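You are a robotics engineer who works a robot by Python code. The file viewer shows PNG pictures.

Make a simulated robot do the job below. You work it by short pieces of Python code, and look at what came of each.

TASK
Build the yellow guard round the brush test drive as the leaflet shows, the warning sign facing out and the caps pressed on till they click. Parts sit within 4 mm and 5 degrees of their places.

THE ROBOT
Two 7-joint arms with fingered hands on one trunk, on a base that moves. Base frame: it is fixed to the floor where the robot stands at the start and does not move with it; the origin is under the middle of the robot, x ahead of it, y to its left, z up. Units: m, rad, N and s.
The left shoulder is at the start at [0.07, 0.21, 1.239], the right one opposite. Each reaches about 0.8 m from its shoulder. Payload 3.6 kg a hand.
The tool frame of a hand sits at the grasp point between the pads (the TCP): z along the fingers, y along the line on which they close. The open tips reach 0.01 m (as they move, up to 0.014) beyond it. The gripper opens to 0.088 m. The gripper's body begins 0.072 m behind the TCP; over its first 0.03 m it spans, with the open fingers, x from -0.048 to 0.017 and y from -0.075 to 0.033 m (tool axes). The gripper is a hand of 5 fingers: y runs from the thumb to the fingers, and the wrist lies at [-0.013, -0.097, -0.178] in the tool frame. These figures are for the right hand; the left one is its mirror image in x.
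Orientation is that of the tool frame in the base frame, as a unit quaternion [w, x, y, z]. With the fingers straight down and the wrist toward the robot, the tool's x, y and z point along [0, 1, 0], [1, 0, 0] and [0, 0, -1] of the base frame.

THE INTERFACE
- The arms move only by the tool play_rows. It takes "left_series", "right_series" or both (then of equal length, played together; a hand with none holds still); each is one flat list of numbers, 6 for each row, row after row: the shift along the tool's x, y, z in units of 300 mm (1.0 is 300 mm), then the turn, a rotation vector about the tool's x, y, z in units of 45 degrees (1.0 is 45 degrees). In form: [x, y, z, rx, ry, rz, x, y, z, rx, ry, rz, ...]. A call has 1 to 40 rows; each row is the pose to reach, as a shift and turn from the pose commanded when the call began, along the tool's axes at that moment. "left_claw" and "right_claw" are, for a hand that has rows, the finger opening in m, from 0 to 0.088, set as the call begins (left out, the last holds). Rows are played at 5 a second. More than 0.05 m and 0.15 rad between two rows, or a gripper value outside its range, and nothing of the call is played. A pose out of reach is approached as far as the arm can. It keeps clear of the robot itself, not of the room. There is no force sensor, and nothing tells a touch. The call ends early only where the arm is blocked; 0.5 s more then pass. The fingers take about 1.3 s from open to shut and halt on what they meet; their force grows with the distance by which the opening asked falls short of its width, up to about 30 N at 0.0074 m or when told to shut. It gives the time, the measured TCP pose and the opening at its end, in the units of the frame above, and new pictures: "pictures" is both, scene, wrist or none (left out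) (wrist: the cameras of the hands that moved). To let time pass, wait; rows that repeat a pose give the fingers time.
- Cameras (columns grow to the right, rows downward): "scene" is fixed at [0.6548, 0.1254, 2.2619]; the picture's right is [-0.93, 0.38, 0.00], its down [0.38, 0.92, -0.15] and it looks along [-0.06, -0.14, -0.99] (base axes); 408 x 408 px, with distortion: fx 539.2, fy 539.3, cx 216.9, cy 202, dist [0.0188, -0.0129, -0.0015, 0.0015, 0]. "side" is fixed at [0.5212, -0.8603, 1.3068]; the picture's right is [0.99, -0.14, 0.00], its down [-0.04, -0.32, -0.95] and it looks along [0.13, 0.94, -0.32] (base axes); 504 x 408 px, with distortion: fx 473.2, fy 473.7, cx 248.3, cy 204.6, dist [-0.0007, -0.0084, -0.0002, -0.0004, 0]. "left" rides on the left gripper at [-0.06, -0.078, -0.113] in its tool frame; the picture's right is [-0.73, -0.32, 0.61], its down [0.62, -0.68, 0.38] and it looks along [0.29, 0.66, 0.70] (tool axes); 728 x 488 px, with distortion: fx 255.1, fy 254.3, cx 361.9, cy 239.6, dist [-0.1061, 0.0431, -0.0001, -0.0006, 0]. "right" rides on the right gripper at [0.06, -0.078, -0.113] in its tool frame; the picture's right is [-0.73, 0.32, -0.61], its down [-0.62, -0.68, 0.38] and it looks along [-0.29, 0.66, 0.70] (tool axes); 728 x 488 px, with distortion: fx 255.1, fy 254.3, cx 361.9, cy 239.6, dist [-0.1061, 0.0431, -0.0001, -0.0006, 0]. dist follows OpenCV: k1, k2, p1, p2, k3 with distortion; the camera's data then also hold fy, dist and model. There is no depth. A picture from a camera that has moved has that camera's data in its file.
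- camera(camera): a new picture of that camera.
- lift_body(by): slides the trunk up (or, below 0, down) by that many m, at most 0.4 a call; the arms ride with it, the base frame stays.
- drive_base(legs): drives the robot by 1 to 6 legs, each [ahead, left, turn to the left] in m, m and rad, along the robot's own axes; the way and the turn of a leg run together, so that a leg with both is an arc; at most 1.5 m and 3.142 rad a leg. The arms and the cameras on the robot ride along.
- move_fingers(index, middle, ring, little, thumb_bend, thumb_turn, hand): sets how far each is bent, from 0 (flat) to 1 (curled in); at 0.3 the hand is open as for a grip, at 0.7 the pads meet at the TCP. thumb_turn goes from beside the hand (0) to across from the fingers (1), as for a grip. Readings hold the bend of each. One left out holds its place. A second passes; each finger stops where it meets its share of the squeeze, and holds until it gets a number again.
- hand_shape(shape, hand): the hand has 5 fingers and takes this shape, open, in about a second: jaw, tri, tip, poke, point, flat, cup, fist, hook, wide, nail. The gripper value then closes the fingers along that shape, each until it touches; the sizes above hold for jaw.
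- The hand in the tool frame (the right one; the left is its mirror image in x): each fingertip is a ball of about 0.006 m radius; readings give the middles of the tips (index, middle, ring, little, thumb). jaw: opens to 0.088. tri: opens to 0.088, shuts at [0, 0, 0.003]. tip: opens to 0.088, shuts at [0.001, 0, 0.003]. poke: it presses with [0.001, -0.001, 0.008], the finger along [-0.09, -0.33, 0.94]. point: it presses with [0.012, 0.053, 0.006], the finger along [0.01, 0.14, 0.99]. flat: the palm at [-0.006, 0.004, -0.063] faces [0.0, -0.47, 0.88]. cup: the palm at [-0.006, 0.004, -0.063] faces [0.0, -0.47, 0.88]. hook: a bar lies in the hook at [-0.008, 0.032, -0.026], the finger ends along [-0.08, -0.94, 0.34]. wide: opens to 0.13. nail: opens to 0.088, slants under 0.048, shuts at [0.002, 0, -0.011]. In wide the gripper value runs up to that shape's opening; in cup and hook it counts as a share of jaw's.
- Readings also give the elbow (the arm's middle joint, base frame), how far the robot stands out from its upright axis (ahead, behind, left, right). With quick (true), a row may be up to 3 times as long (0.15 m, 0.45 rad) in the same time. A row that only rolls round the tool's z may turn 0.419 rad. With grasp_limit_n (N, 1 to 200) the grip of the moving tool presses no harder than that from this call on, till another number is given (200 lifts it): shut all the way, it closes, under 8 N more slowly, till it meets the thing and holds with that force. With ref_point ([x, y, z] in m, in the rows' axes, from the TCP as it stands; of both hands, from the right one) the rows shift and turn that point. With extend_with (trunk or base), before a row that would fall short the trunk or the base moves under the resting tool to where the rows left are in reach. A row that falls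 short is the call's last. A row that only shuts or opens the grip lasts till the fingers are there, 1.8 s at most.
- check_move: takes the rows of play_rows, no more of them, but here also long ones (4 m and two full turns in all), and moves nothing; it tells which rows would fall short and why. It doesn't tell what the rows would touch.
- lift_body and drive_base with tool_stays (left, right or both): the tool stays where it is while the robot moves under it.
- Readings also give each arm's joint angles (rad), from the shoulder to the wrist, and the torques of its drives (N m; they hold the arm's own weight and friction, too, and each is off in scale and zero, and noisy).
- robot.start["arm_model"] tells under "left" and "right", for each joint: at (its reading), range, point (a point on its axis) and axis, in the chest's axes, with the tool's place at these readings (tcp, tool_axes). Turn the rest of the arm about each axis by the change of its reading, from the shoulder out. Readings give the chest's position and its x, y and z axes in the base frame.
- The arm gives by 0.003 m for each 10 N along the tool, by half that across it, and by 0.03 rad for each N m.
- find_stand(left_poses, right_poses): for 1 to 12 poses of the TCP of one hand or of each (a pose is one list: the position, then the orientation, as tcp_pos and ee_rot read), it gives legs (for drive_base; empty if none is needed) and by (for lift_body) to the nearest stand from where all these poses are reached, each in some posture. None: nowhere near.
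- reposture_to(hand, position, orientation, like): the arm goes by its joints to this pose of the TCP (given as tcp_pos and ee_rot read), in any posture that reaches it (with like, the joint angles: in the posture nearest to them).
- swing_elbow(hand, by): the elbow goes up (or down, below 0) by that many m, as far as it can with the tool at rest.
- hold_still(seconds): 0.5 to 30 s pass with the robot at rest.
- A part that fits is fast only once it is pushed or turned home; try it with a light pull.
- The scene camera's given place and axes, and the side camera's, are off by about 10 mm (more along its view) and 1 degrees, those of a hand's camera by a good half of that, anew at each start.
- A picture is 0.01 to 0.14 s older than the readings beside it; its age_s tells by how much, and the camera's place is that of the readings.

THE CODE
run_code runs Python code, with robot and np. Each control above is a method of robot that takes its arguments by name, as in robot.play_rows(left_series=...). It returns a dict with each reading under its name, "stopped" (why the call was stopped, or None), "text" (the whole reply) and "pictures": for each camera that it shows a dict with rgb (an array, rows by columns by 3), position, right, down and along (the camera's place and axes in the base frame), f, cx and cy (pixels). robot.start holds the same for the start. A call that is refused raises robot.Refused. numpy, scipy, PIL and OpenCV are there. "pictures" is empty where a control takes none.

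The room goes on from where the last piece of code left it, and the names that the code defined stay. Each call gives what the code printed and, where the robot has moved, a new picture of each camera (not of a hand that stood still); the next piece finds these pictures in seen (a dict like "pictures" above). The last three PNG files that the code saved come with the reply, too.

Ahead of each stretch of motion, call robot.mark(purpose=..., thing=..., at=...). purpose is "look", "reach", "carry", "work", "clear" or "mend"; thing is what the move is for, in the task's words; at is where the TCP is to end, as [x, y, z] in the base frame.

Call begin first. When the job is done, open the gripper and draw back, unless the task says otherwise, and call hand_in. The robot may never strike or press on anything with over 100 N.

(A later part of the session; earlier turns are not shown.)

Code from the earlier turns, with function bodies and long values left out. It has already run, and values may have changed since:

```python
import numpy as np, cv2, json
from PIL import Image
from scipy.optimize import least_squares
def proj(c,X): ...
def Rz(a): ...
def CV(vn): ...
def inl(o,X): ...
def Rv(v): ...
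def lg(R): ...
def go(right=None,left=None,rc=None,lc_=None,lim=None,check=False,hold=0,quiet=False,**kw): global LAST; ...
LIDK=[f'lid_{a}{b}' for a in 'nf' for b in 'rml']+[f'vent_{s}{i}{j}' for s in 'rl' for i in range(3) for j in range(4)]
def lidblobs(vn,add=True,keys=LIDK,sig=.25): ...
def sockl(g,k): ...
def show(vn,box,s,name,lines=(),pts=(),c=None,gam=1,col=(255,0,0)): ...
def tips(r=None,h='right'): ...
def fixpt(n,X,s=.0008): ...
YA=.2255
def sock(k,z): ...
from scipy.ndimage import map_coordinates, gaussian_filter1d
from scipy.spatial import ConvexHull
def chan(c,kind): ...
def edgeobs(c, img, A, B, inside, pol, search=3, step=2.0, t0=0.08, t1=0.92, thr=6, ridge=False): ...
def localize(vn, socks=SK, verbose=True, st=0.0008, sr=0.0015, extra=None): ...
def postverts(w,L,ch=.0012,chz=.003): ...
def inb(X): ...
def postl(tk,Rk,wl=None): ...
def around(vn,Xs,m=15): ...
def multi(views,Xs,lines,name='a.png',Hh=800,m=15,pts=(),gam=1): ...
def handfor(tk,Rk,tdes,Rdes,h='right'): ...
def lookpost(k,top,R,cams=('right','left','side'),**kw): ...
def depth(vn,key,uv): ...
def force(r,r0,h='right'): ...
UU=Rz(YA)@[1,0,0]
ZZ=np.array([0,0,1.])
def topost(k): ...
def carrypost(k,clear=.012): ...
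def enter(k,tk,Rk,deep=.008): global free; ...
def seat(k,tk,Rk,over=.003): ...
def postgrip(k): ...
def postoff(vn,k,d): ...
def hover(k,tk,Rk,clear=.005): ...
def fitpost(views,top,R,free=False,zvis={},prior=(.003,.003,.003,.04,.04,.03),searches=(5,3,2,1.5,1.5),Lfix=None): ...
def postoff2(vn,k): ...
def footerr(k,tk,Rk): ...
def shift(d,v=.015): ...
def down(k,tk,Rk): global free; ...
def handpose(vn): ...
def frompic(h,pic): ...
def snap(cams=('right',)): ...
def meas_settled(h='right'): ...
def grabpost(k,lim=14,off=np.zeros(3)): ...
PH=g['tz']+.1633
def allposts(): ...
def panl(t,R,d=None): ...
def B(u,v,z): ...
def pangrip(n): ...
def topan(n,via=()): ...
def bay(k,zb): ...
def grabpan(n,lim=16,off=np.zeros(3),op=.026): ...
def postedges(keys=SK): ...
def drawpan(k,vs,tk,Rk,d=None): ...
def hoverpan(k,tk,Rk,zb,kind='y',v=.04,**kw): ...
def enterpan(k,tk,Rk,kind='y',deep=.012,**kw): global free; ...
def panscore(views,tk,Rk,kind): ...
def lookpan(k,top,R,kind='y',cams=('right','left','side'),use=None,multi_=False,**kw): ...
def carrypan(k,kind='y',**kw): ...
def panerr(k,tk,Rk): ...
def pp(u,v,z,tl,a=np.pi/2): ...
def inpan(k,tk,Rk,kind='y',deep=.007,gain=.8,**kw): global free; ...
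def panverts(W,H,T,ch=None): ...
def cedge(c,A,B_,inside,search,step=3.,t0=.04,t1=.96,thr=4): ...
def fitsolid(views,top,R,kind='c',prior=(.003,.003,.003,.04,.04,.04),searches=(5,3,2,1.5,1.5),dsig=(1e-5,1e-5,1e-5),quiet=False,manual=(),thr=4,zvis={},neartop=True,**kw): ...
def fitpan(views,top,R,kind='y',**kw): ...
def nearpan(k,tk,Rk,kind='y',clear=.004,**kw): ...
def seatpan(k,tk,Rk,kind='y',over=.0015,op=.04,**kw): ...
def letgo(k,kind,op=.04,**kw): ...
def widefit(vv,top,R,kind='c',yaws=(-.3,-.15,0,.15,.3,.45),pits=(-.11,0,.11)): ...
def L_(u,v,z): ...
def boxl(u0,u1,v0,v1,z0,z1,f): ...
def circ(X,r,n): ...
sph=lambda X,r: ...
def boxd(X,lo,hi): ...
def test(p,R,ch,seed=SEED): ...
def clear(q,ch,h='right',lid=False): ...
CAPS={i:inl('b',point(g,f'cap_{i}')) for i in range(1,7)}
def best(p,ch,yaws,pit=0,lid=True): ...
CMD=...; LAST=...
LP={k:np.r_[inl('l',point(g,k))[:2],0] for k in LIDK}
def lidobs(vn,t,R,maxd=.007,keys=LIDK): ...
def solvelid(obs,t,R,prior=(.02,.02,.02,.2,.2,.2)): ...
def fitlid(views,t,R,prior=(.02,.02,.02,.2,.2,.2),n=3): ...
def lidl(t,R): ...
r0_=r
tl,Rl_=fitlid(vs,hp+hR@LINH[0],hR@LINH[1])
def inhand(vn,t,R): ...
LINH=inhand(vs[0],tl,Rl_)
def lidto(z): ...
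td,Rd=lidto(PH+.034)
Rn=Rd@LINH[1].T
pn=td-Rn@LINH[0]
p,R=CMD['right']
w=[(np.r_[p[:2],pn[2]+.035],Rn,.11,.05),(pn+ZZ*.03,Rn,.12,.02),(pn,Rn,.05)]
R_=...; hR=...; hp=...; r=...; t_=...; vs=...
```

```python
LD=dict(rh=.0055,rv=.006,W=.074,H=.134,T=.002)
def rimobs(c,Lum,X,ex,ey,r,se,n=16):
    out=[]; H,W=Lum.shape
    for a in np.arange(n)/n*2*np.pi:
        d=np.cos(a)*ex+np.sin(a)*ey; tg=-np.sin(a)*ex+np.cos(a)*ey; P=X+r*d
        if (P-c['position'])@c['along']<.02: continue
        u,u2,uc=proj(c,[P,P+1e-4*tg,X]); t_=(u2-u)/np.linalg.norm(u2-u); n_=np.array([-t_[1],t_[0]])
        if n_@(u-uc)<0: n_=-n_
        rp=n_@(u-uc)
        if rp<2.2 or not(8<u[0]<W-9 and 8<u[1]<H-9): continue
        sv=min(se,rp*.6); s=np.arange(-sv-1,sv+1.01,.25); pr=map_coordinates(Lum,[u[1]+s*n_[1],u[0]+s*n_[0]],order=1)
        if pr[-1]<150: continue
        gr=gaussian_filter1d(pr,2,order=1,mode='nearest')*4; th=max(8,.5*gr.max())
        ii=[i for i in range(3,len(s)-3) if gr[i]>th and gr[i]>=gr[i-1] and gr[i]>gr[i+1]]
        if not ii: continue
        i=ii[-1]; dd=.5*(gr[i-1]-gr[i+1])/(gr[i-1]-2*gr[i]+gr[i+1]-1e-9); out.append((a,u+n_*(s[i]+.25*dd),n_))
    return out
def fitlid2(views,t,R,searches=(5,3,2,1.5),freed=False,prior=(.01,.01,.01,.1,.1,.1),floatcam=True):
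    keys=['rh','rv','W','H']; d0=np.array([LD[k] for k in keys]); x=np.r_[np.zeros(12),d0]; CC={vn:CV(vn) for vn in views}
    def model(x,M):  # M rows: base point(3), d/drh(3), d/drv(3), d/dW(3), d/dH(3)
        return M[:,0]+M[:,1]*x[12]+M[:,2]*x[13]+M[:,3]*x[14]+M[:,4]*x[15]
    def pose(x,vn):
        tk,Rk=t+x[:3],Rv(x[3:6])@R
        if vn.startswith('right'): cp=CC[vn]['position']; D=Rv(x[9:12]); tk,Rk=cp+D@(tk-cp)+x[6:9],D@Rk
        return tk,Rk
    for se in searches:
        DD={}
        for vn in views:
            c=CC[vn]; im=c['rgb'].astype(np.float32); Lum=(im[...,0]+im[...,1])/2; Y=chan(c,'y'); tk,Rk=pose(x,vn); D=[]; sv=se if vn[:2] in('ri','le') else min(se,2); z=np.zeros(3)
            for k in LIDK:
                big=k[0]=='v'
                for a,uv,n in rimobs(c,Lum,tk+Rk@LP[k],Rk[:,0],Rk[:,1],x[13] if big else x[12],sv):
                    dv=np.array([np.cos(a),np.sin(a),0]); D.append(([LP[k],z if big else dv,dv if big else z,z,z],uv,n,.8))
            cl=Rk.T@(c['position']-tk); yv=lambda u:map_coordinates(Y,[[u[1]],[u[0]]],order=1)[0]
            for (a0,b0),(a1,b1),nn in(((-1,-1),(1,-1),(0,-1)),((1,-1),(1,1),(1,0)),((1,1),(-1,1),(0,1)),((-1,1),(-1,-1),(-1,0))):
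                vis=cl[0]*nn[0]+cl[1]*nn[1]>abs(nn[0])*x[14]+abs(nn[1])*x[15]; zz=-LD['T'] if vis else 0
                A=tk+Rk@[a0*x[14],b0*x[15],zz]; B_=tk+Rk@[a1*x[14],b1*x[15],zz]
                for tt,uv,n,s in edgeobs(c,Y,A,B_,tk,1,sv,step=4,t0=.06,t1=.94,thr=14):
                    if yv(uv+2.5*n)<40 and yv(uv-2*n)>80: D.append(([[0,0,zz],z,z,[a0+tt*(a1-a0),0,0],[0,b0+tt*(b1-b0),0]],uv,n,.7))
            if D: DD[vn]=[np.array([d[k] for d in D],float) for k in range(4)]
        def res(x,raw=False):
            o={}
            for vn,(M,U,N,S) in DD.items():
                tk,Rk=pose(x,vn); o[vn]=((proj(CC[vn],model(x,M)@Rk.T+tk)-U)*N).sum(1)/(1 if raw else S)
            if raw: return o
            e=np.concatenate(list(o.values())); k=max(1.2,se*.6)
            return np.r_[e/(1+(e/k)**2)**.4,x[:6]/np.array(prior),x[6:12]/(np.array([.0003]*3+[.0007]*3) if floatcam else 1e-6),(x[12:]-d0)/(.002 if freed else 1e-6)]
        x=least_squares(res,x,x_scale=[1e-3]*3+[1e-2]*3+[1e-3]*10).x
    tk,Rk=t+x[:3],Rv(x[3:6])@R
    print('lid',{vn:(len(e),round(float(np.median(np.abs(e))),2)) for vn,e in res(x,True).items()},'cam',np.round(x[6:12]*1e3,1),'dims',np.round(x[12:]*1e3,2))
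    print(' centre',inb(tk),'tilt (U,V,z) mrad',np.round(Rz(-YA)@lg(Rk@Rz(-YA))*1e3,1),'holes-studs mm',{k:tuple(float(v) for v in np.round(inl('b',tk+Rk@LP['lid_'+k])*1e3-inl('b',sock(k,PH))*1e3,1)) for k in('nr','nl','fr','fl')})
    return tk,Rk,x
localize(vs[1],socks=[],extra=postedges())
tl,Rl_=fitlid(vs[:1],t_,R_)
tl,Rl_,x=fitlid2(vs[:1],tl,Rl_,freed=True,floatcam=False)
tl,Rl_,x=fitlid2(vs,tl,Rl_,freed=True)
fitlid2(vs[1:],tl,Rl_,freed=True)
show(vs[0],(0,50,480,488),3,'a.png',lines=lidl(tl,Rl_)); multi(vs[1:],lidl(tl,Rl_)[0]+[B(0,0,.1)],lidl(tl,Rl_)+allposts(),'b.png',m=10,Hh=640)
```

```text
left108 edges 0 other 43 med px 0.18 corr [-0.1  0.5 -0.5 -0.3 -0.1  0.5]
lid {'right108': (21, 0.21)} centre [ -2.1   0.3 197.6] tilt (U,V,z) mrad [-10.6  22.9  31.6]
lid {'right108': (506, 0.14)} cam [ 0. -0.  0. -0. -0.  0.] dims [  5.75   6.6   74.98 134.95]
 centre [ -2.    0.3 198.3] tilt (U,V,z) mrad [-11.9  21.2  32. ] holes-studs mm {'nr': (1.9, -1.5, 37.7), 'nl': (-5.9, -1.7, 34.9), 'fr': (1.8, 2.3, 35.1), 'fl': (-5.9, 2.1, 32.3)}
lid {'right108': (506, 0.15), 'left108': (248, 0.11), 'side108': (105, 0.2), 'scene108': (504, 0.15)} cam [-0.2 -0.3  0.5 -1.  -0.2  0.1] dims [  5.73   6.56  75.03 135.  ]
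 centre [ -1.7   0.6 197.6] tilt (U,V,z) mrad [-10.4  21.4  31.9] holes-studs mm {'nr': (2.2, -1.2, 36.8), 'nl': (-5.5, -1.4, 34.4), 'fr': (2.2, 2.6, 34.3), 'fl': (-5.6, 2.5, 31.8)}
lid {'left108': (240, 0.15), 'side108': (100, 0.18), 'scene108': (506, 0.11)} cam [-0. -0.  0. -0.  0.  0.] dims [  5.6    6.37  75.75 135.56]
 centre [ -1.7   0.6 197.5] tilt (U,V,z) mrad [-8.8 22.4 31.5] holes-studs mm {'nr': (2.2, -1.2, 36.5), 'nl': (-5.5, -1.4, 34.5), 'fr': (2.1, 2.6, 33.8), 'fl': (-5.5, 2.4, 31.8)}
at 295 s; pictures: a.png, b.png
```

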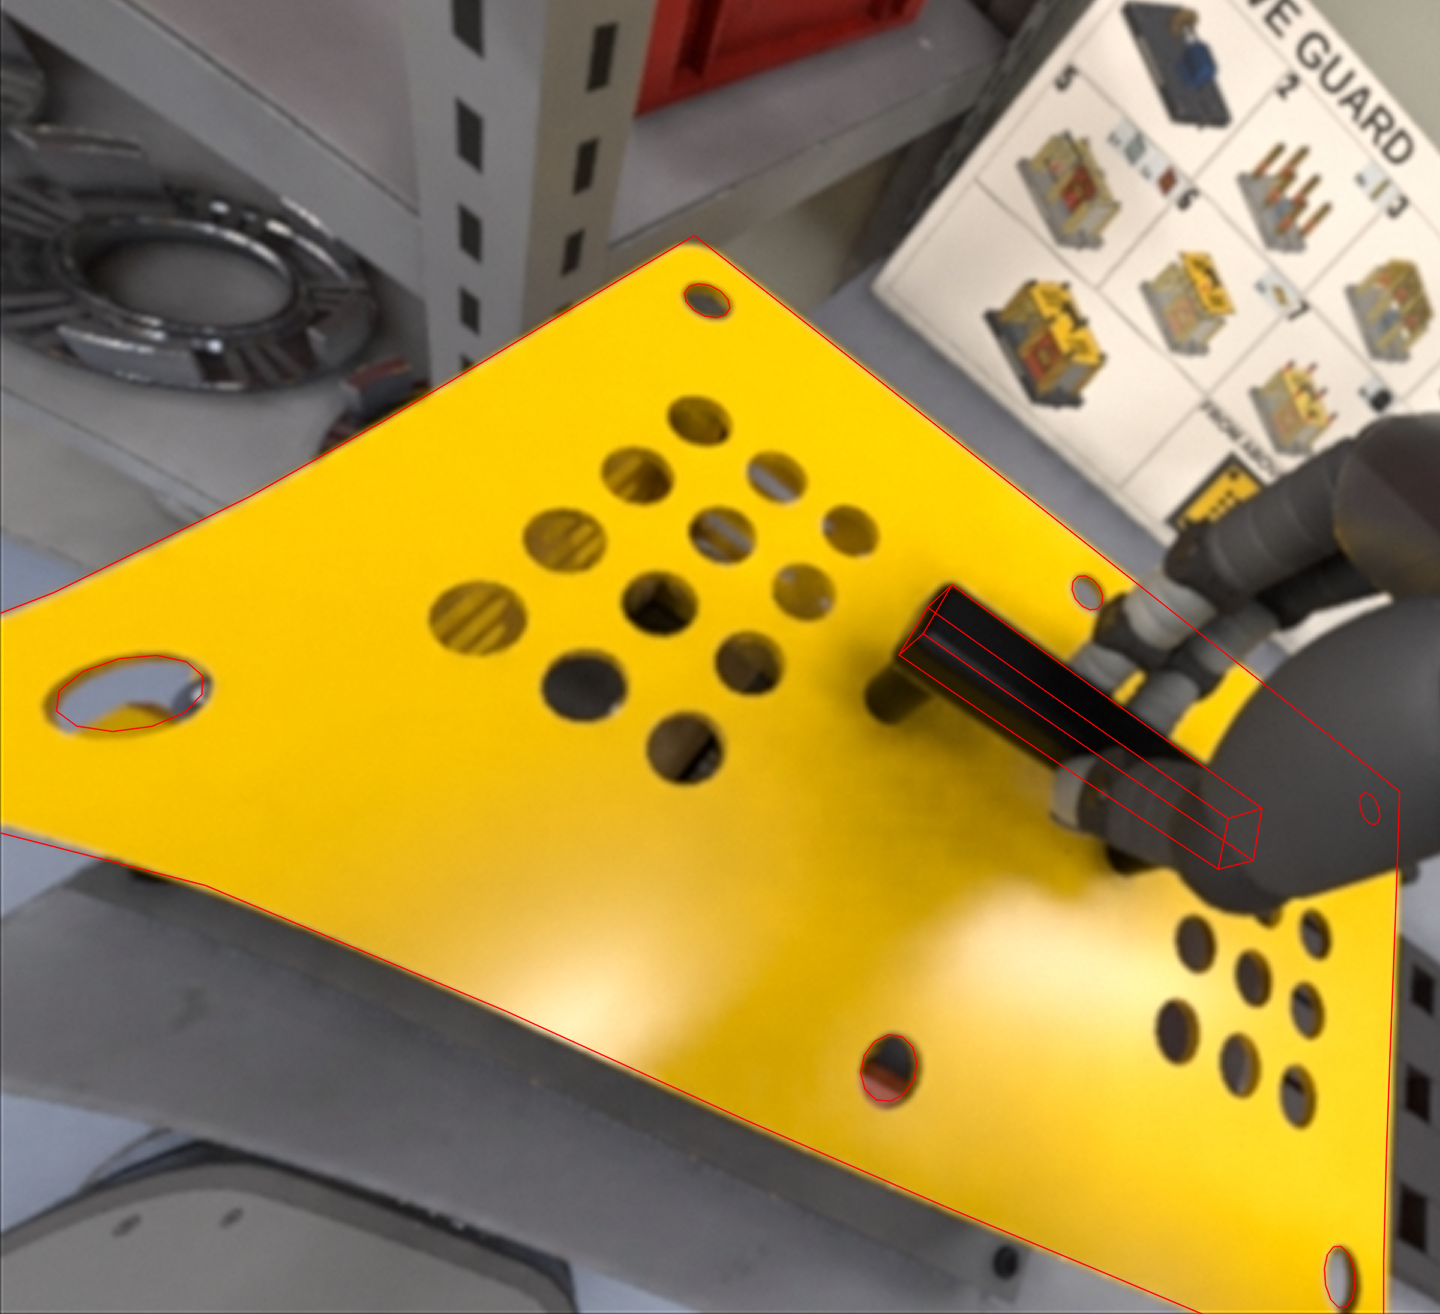

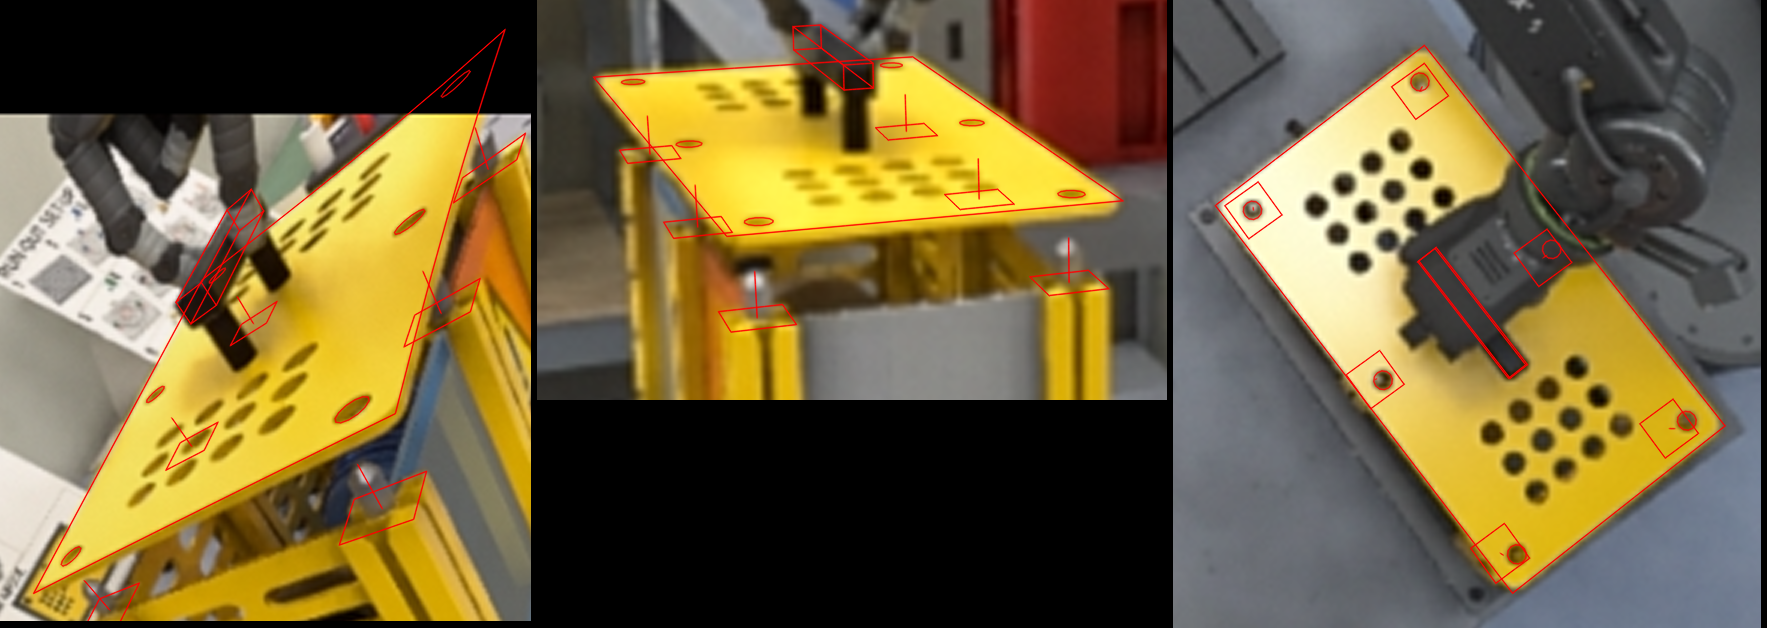

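```python
LD.update(rh=.00575,rv=.00655,W=.075,H=.135,T=.003)
def looklid(t,R,searches=(4,3,2,1.5)):
    vs=snap(('right','left','side','scene')); localize(vs[1],socks=[],extra=postedges())
    tl,Rl_,x=fitlid2(vs,t,R,searches=searches)
    show(vs[0],(0,50,480,488),3,'a.png',lines=lidl(tl,Rl_)); multi(vs[1:],lidl(tl,Rl_)[0]+[B(0,0,.1)],lidl(tl,Rl_)+allposts(),'b.png',m=10,Hh=640)
    return tl,Rl_,vs
td,Rd=lidto(PH+.024); pn,Rn=handfor(tl,Rl_,td,Rd)
r=go(right=[(pn+ZZ*.005,Rn,.02,.003),(pn,Rn,.012)]); print(r['right_fingertips'])
tl,Rl_,vs=looklid(td,Rd)
```

```text
right pos [0.5255 0.1028 1.0746] err mm [-0.3 -0.7  1.9] rot err mrad [-1.4 -0.5  4.1] gap 0.0057 q [2.11, 0.271, -2.039, 2.189, 1.117, -1.216, 2.051] tq [12.13, 1.17, 4.72, -1.62, -0.97, -0.24, 0.17]
t 295.7 stopped None chest [0.1032, 0.0066, 1.2418]
[[0.0073, 0.0096, 0.0048], [-0.0078, 0.0099, 0.0031], [-0.0205, -0.0039, -0.0548], [-0.0309, -0.0049, -0.0587], [-0.0009, -0.012, 0.0021]]
views ['right109', 'left109', 'side109', 'scene109']
left109 edges 0 other 43 med px 0.22 corr [-0.1  0.6 -0.5 -0.4 -0.1  0.5]
lid {'right109': (503, 0.15), 'left109': (261, 0.13), 'side109': (118, 0.27), 'scene109': (502, 0.14)} cam [ 0.3  0.2  1.5  0.1 -0.9 -0. ] dims [  5.75   6.55  75.   135.  ]
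 centre [ -0.3   0.1 188.5] tilt (U,V,z) mrad [ 5.1 -0.5  1.9] holes-studs mm {'nr': (-0.1, 0.0, 24.5), 'nl': (-0.6, -0.0, 25.8), 'fr': (-0.1, 0.3, 24.6), 'fl': (-0.6, 0.2, 25.8)}
at 296 s; pictures: scene, right, side, a.png, b.png
```

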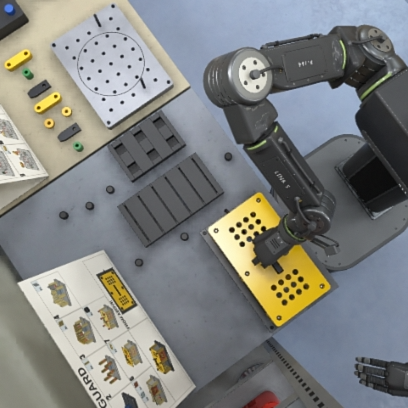

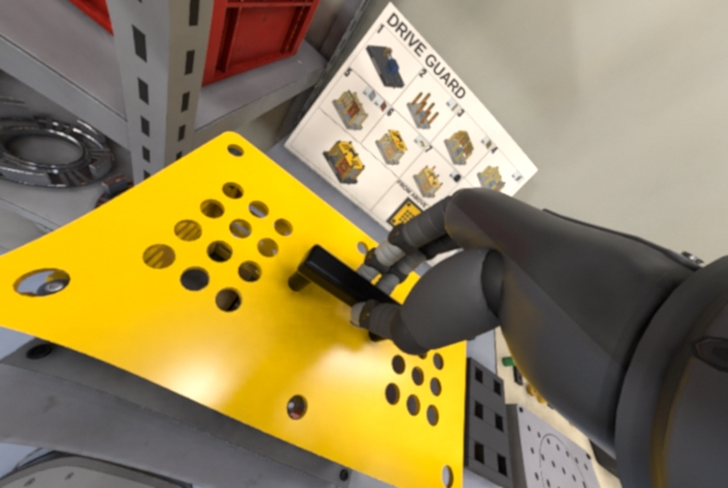

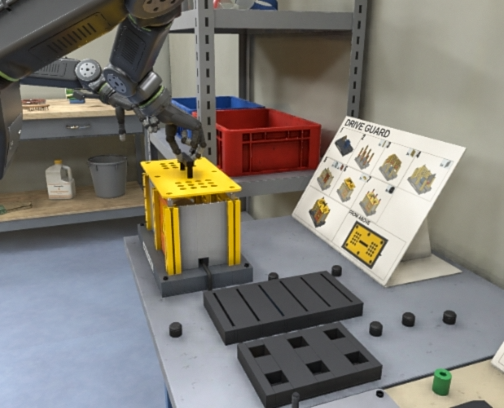

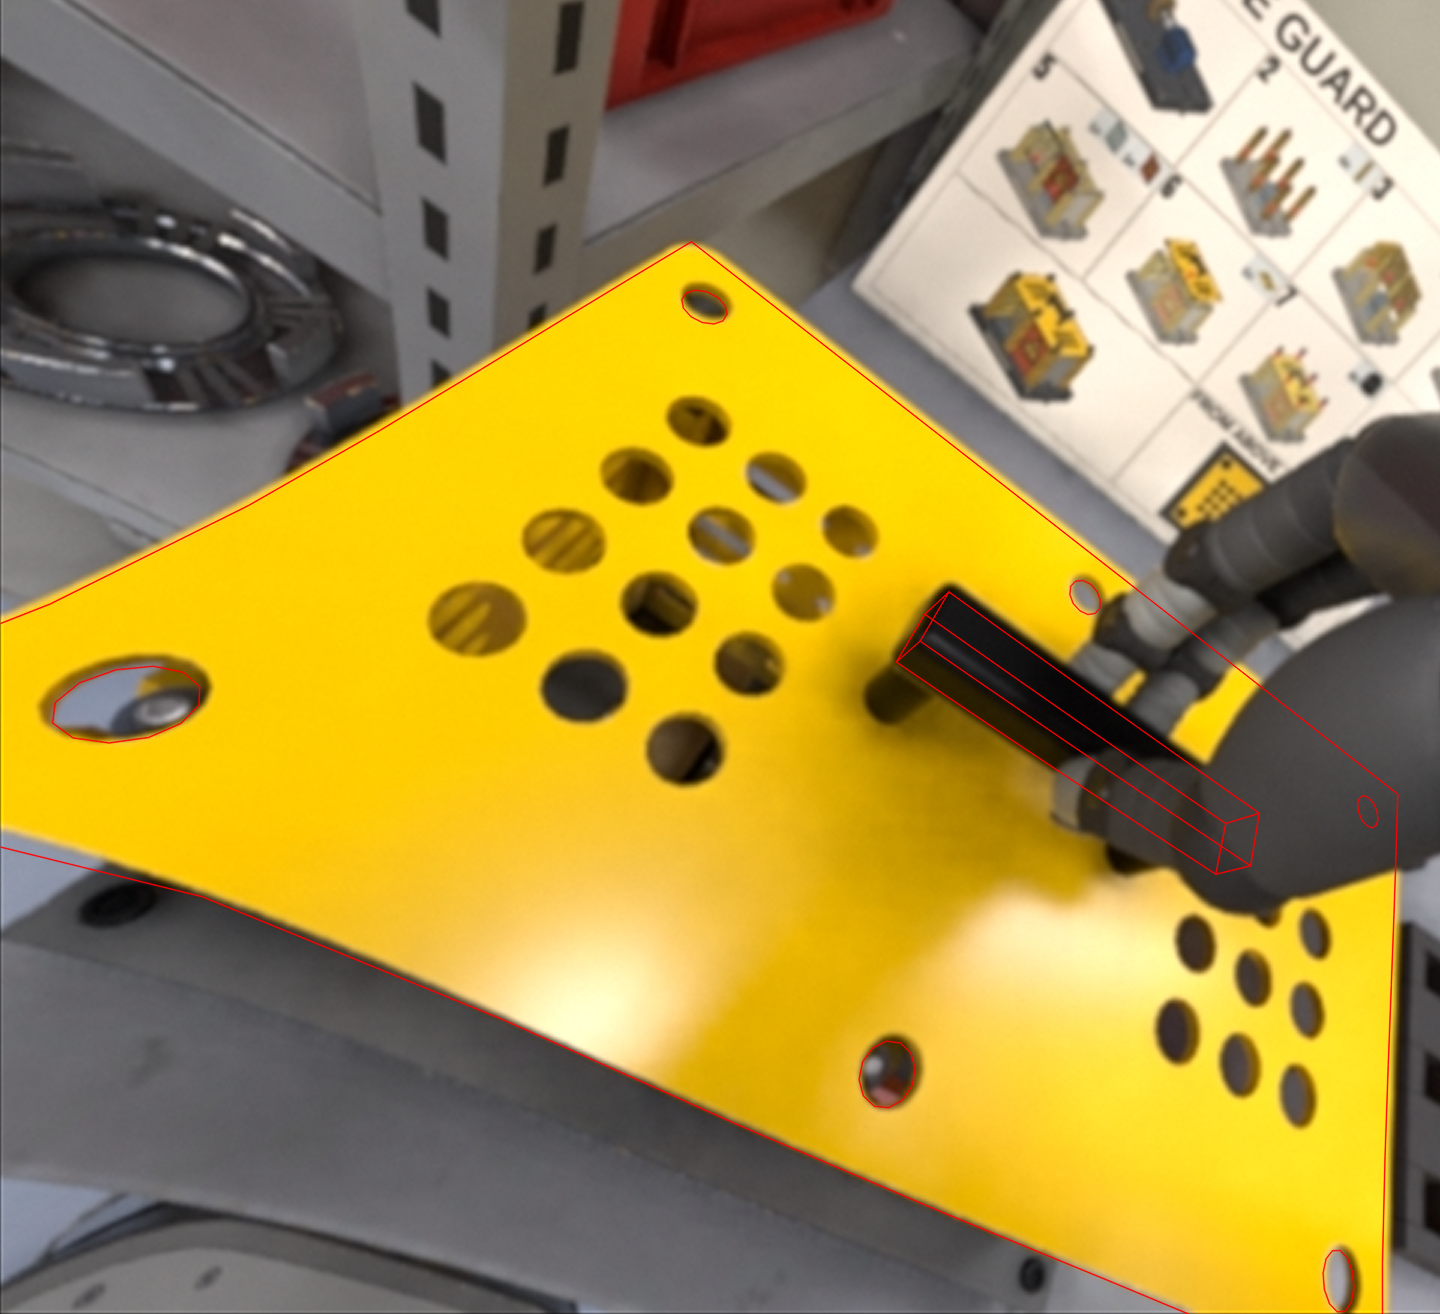

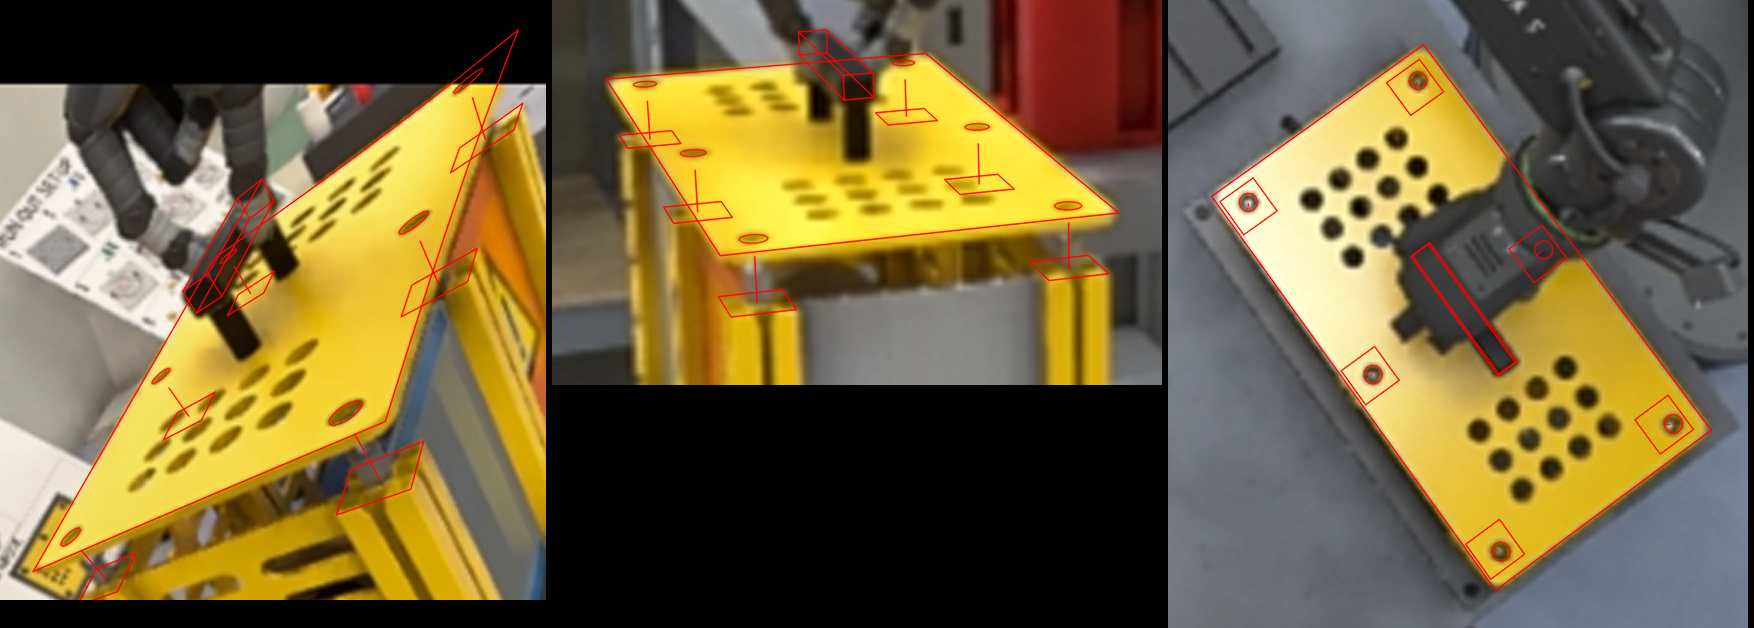

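```python
free=LAST; p,R=CMD['right']; dz=tl[2]-(PH+.003)
robot.mark(purpose='carry',thing='lid',at=(p-ZZ*dz).tolist())
r=go(right=[(p-ZZ*(dz+.0005)+UU*.0002,R,.014)]); print(r['right_fingertips'],force(r,free))
tl,Rl_,vs=looklid(*lidto(PH+.003),searches=(6,4,3,2,1.5))
```

```text
right pos [0.5257 0.1046 1.052 ] err mm [-0.2  1.1  2. ] rot err mrad [-0.1  1.1  4.2] gap 0.0057 q [2.068, 0.244, -2.08, 2.18, 1.049, -1.208, 2.098] tq [10.29, -0.07, 3.66, -1.2, -0.41, 0.1, 0.1]
t 297.9 stopped None chest [0.1029, 0.007, 1.2435]
[[0.0073, 0.0096, 0.0048], [-0.0078, 0.0099, 0.0031], [-0.0205, -0.0039, -0.0548], [-0.0309, -0.0049, -0.0587], [-0.0009, -0.012, 0.0021]] [-0.2  0.8 -5.3]
views ['right110', 'left110', 'side110', 'scene110']
left110 edges 0 other 42 med px 0.21 corr [-0.1  0.5 -0.5 -0.3  0.   0.5]
lid {'right110': (492, 0.15), 'left110': (286, 0.14), 'side110': (122, 0.18), 'scene110': (502, 0.18)} cam [ 1.4 -1.1  0.7 -1.6 -1.5 -0.6] dims [  5.75   6.55  75.   135.  ]
 centre [  0.6   0.  167.3] tilt (U,V,z) mrad [ 0.6 -0.1  1.2] holes-studs mm {'nr': (0.7, -0.1, 3.9), 'nl': (0.4, -0.1, 4.1), 'fr': (0.8, 0.1, 3.9), 'fl': (0.4, 0.1, 4.1)}
at 298 s; pictures: scene, right, side, a.png, b.png
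```

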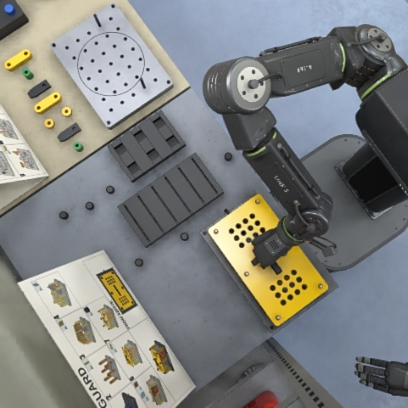

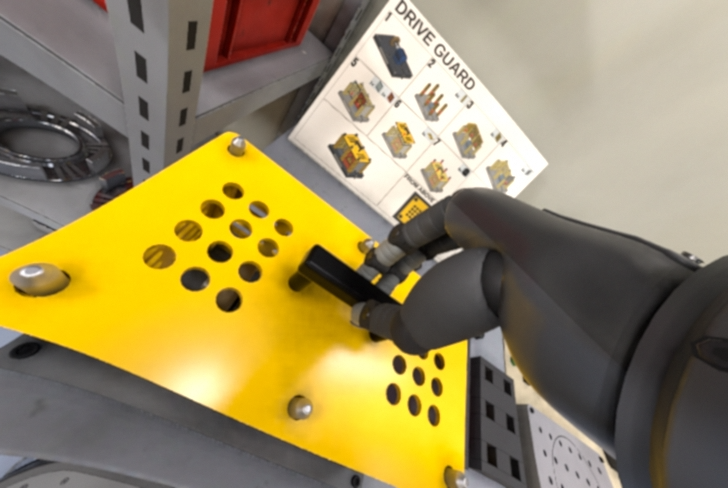

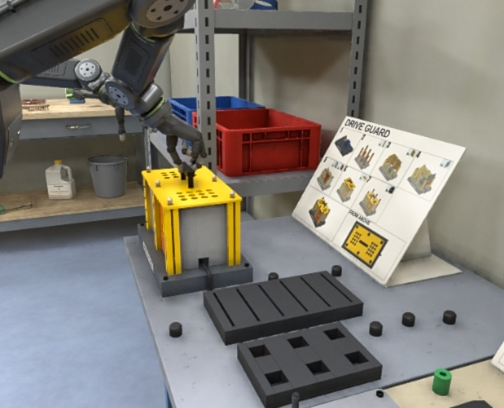

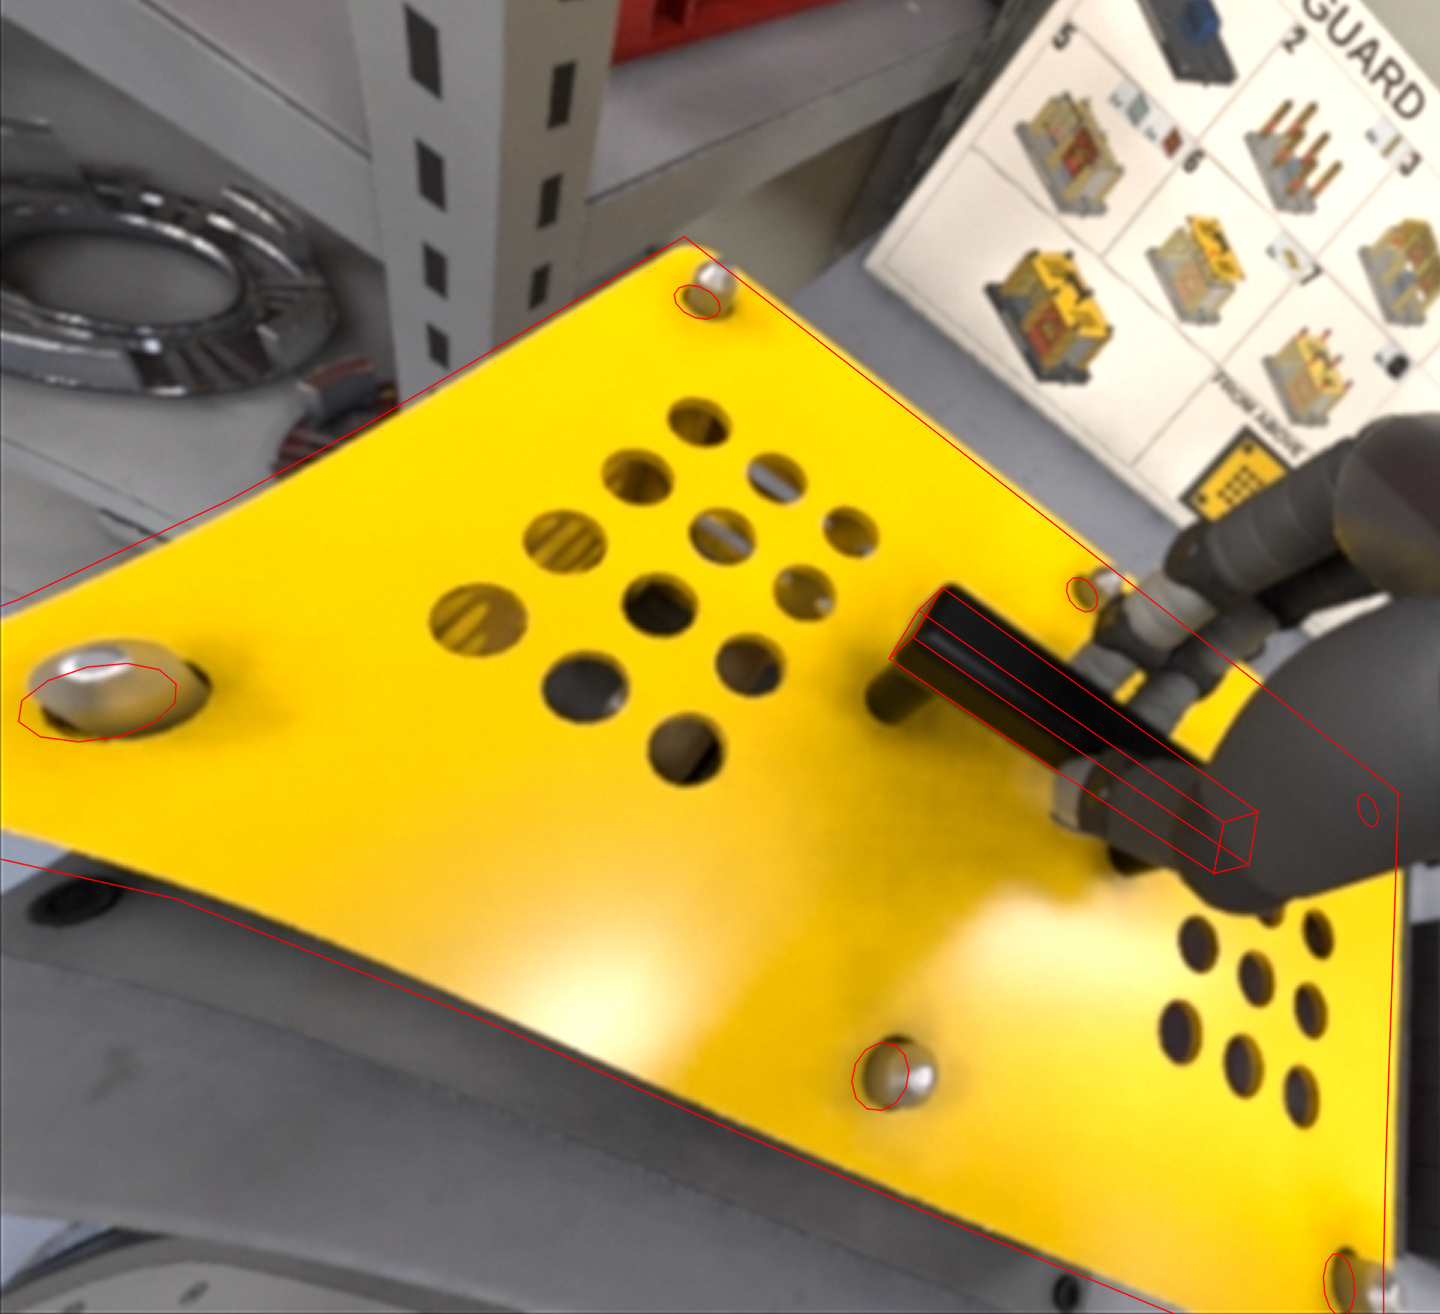

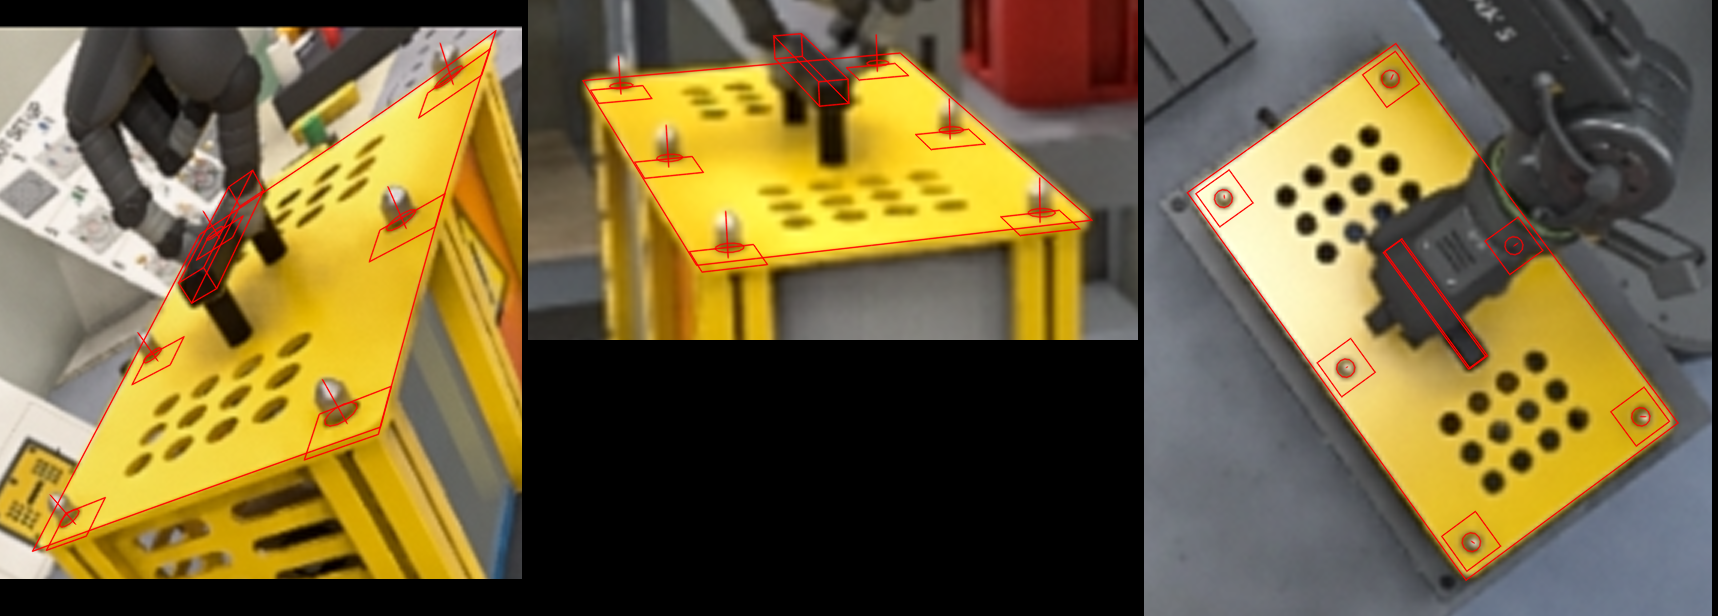

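```python
p,R=CMD['right']; robot.mark(purpose='clear',thing='lid',at=(p+ZZ*.05).tolist())
r=go(right=[(p,R,.02)],rc=.04)
tl,Rl_,vs=looklid(tl,Rl_,searches=(3,2,1.5)); LIDF=(tl.copy(),Rl_.copy())
CD=[.009,.0145,.0012]
def capverts(r,h,ch,n=32):
    a=np.arange(n)/n*2*np.pi; C=np.c_[np.cos(a),np.sin(a),0*a]
    return np.r_[C*r,C*r+[0,0,h-ch],C*(r-ch)+[0,0,h]]
def capl(t,R=np.eye(3),d=None):
    W=capverts(*(d or CD))@R.T+t; return [W[list(range(32))+[0]],W[list(range(64,96))+[64]]]
def fitcap(views,t,R=np.eye(3),prior=(.01,.01,1e-4,1e-4,1e-4),searches=(5,3,2,1.5),freed=False,outmin=55,inmax=255,quiet=False,thr=5,test=None):
    x=np.r_[np.zeros(5),CD[:2]]; CC={vn:CV(vn) for vn in views}
    def Wof(x): return capverts(x[5],x[6],CD[2])@(Rv([x[3],x[4],0])@R).T+t+x[:3]
    for se in searches:
        W=Wof(x); DD={}
        for vn in views:
            c=CC[vn]; L=c['rgb'].astype(np.float32).max(2); U=proj(c,W); hv=ConvexHull(U).vertices; P=U[np.r_[hv,hv[0]]]; S=np.r_[0,np.cumsum(np.linalg.norm(np.diff(P,axis=0),axis=1))]
            D=[]; sv=min(se,S[-1]/14); cen=U.mean(0)
            if not(8<cen[0]<L.shape[1]-8 and 8<cen[1]<L.shape[0]-8): continue
            for s0 in np.arange(0,S[-1],1.5):
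                k=np.searchsorted(S,s0,'right')-1; f=(s0-S[k])/(S[k+1]-S[k]); u=P[k]*(1-f)+P[k+1]*f; tg=(P[k+1]-P[k])/(S[k+1]-S[k]); n=np.array([tg[1],-tg[0]])
                if n@(u-cen)<0: n=-n
                s=np.arange(-sv-1.5,sv+1.51,.25); pr=map_coordinates(L,[u[1]+s*n[1],u[0]+s*n[0]],order=1,mode='nearest'); gr=gaussian_filter1d(pr,2,order=1,mode='nearest')*4
                i=6+np.argmax(gr[6:-6])
                if gr[i]<thr or i==6 or i==len(s)-7 or pr[i+6]<outmin or pr[i-6]>inmax: continue
                uv=u+n*(s[i]+.125*(gr[i-1]-gr[i+1])/(gr[i-1]-2*gr[i]+gr[i+1]-1e-9))
                if test and not test(vn,c,uv,n): continue
                D.append((hv[k],hv[(k+1)%len(hv)],f,*uv,*n))
            if D: DD[vn]=np.array(D)
        if not DD: print('cap not found'); return None,None
        def res(x,raw=False):
            W=Wof(x); o={vn:((proj(CC[vn],W[D[:,0].astype(int)]*(1-D[:,2:3])+W[D[:,1].astype(int)]*D[:,2:3])-D[:,3:5])*D[:,5:7]).sum(1) for vn,D in DD.items()}
            if raw: return o
            e=np.concatenate(list(o.values()))/.5; k=max(1.2,se*.7)
            return np.r_[e/(1+(e/k)**2)**.4,x[:5]/np.array(prior),(x[5:]-CD[:2])/(.003 if freed else 1e-6)]
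        x=least_squares(res,x,x_scale=[1e-3]*3+[1e-2]*2+[1e-3]*2).x
    global CAPD; CAPD=DD
    if not quiet: print('cap',{vn:(len(e),round(float(np.median(np.abs(e))),2)) for vn,e in res(x,True).items()},'base',inb(t+x[:3]),'tilt',np.round(Rz(-YA)@lg(Rv([x[3],x[4],0])@R)*1e3)[:2],'r,h',np.round(x[5:]*1e3,2))
    return t+x[:3],Rv([x[3],x[4],0])@R
CP={i:B(*CAPS[i][:2],0) for i in range(1,7)}
for vv,i in((['right88'],1),(['right87'],1),(['right70'],2),(['right69'],2),(['right104'],3),(['side111'],1),(['side111'],6)):
    t_,_=fitcap(vv,CP[i],freed=True)
ims=[show(v,around(v,[CP[i]+ZZ*.007],26),8,None,gam=.6)[:400,:400] for v,i in(('right88',1),('right70',2),('right104',3),('side111',1))]
Image.fromarray(np.hstack(ims)).save('c.png')
```

```text
right pos [0.5266 0.1035 1.0502] err mm [ 0.7 -0.   0.2] rot err mrad [ 1.4 -0.2  4.2] gap 0.0408 q [2.063, 0.241, -2.082, 2.18, 1.044, -1.208, 2.101] tq [11.23, 0.45, 4.01, -1.11, -0.41, -0.14, 0.12]
t 299.7 stopped None chest [0.1034, 0.0074, 1.2433]
views ['right111', 'left111', 'side111', 'scene111']
left111 edges 0 other 44 med px 0.22 corr [-0.   0.5 -0.5 -0.2 -0.   0.6]
lid {'right111': (451, 0.14), 'left111': (274, 0.11), 'side111': (121, 0.2), 'scene111': (505, 0.17)} cam [ 0.9 -0.8 -0.3 -1.2 -0.7 -0.7] dims [  5.75   6.55  75.   135.  ]
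 centre [  0.5  -0.  167.3] tilt (U,V,z) mrad [1.1 0.4 0.6] holes-studs mm {'nr': (0.6, -0.1, 3.9), 'nl': (0.4, -0.1, 4.2), 'fr': (0.6, 0.0, 3.8), 'fl': (0.4, -0.0, 4.1)}
cap {'right88': (78, 0.06)} base [ -91.8 -278.4    0. ] tilt [0. 0.] r,h [10.42 15.55]
cap {'right87': (65, 0.05)} base [ -92.3 -278.2    0. ] tilt [0. 0.] r,h [10.29 15.99]
cap {'right70': (63, 0.06)} base [ 126.9 -171.     0. ] tilt [0. 0.] r,h [10.27 15.91]
cap {'right69': (55, 0.04)} base [ 126.1 -172.3    0. ] tilt [0. 0.] r,h [10.2  15.72]
cap {'right104': (54, 0.11)} base [ 261.4 -186.4    0. ] tilt [-0. -0.] r,h [10.04 16.53]
cap {'side111': (32, 0.08)} base [ -91.  -277.3    0. ] tilt [0. 0.] r,h [10.14 16.27]
cap {'side111': (31, 0.1)} base [ 351.9 -402.1   -0. ] tilt [ 0. -0.] r,h [ 9.97 16.32]
at 300 s; pictures: scene, right, side, a.png, b.png, c.png
```

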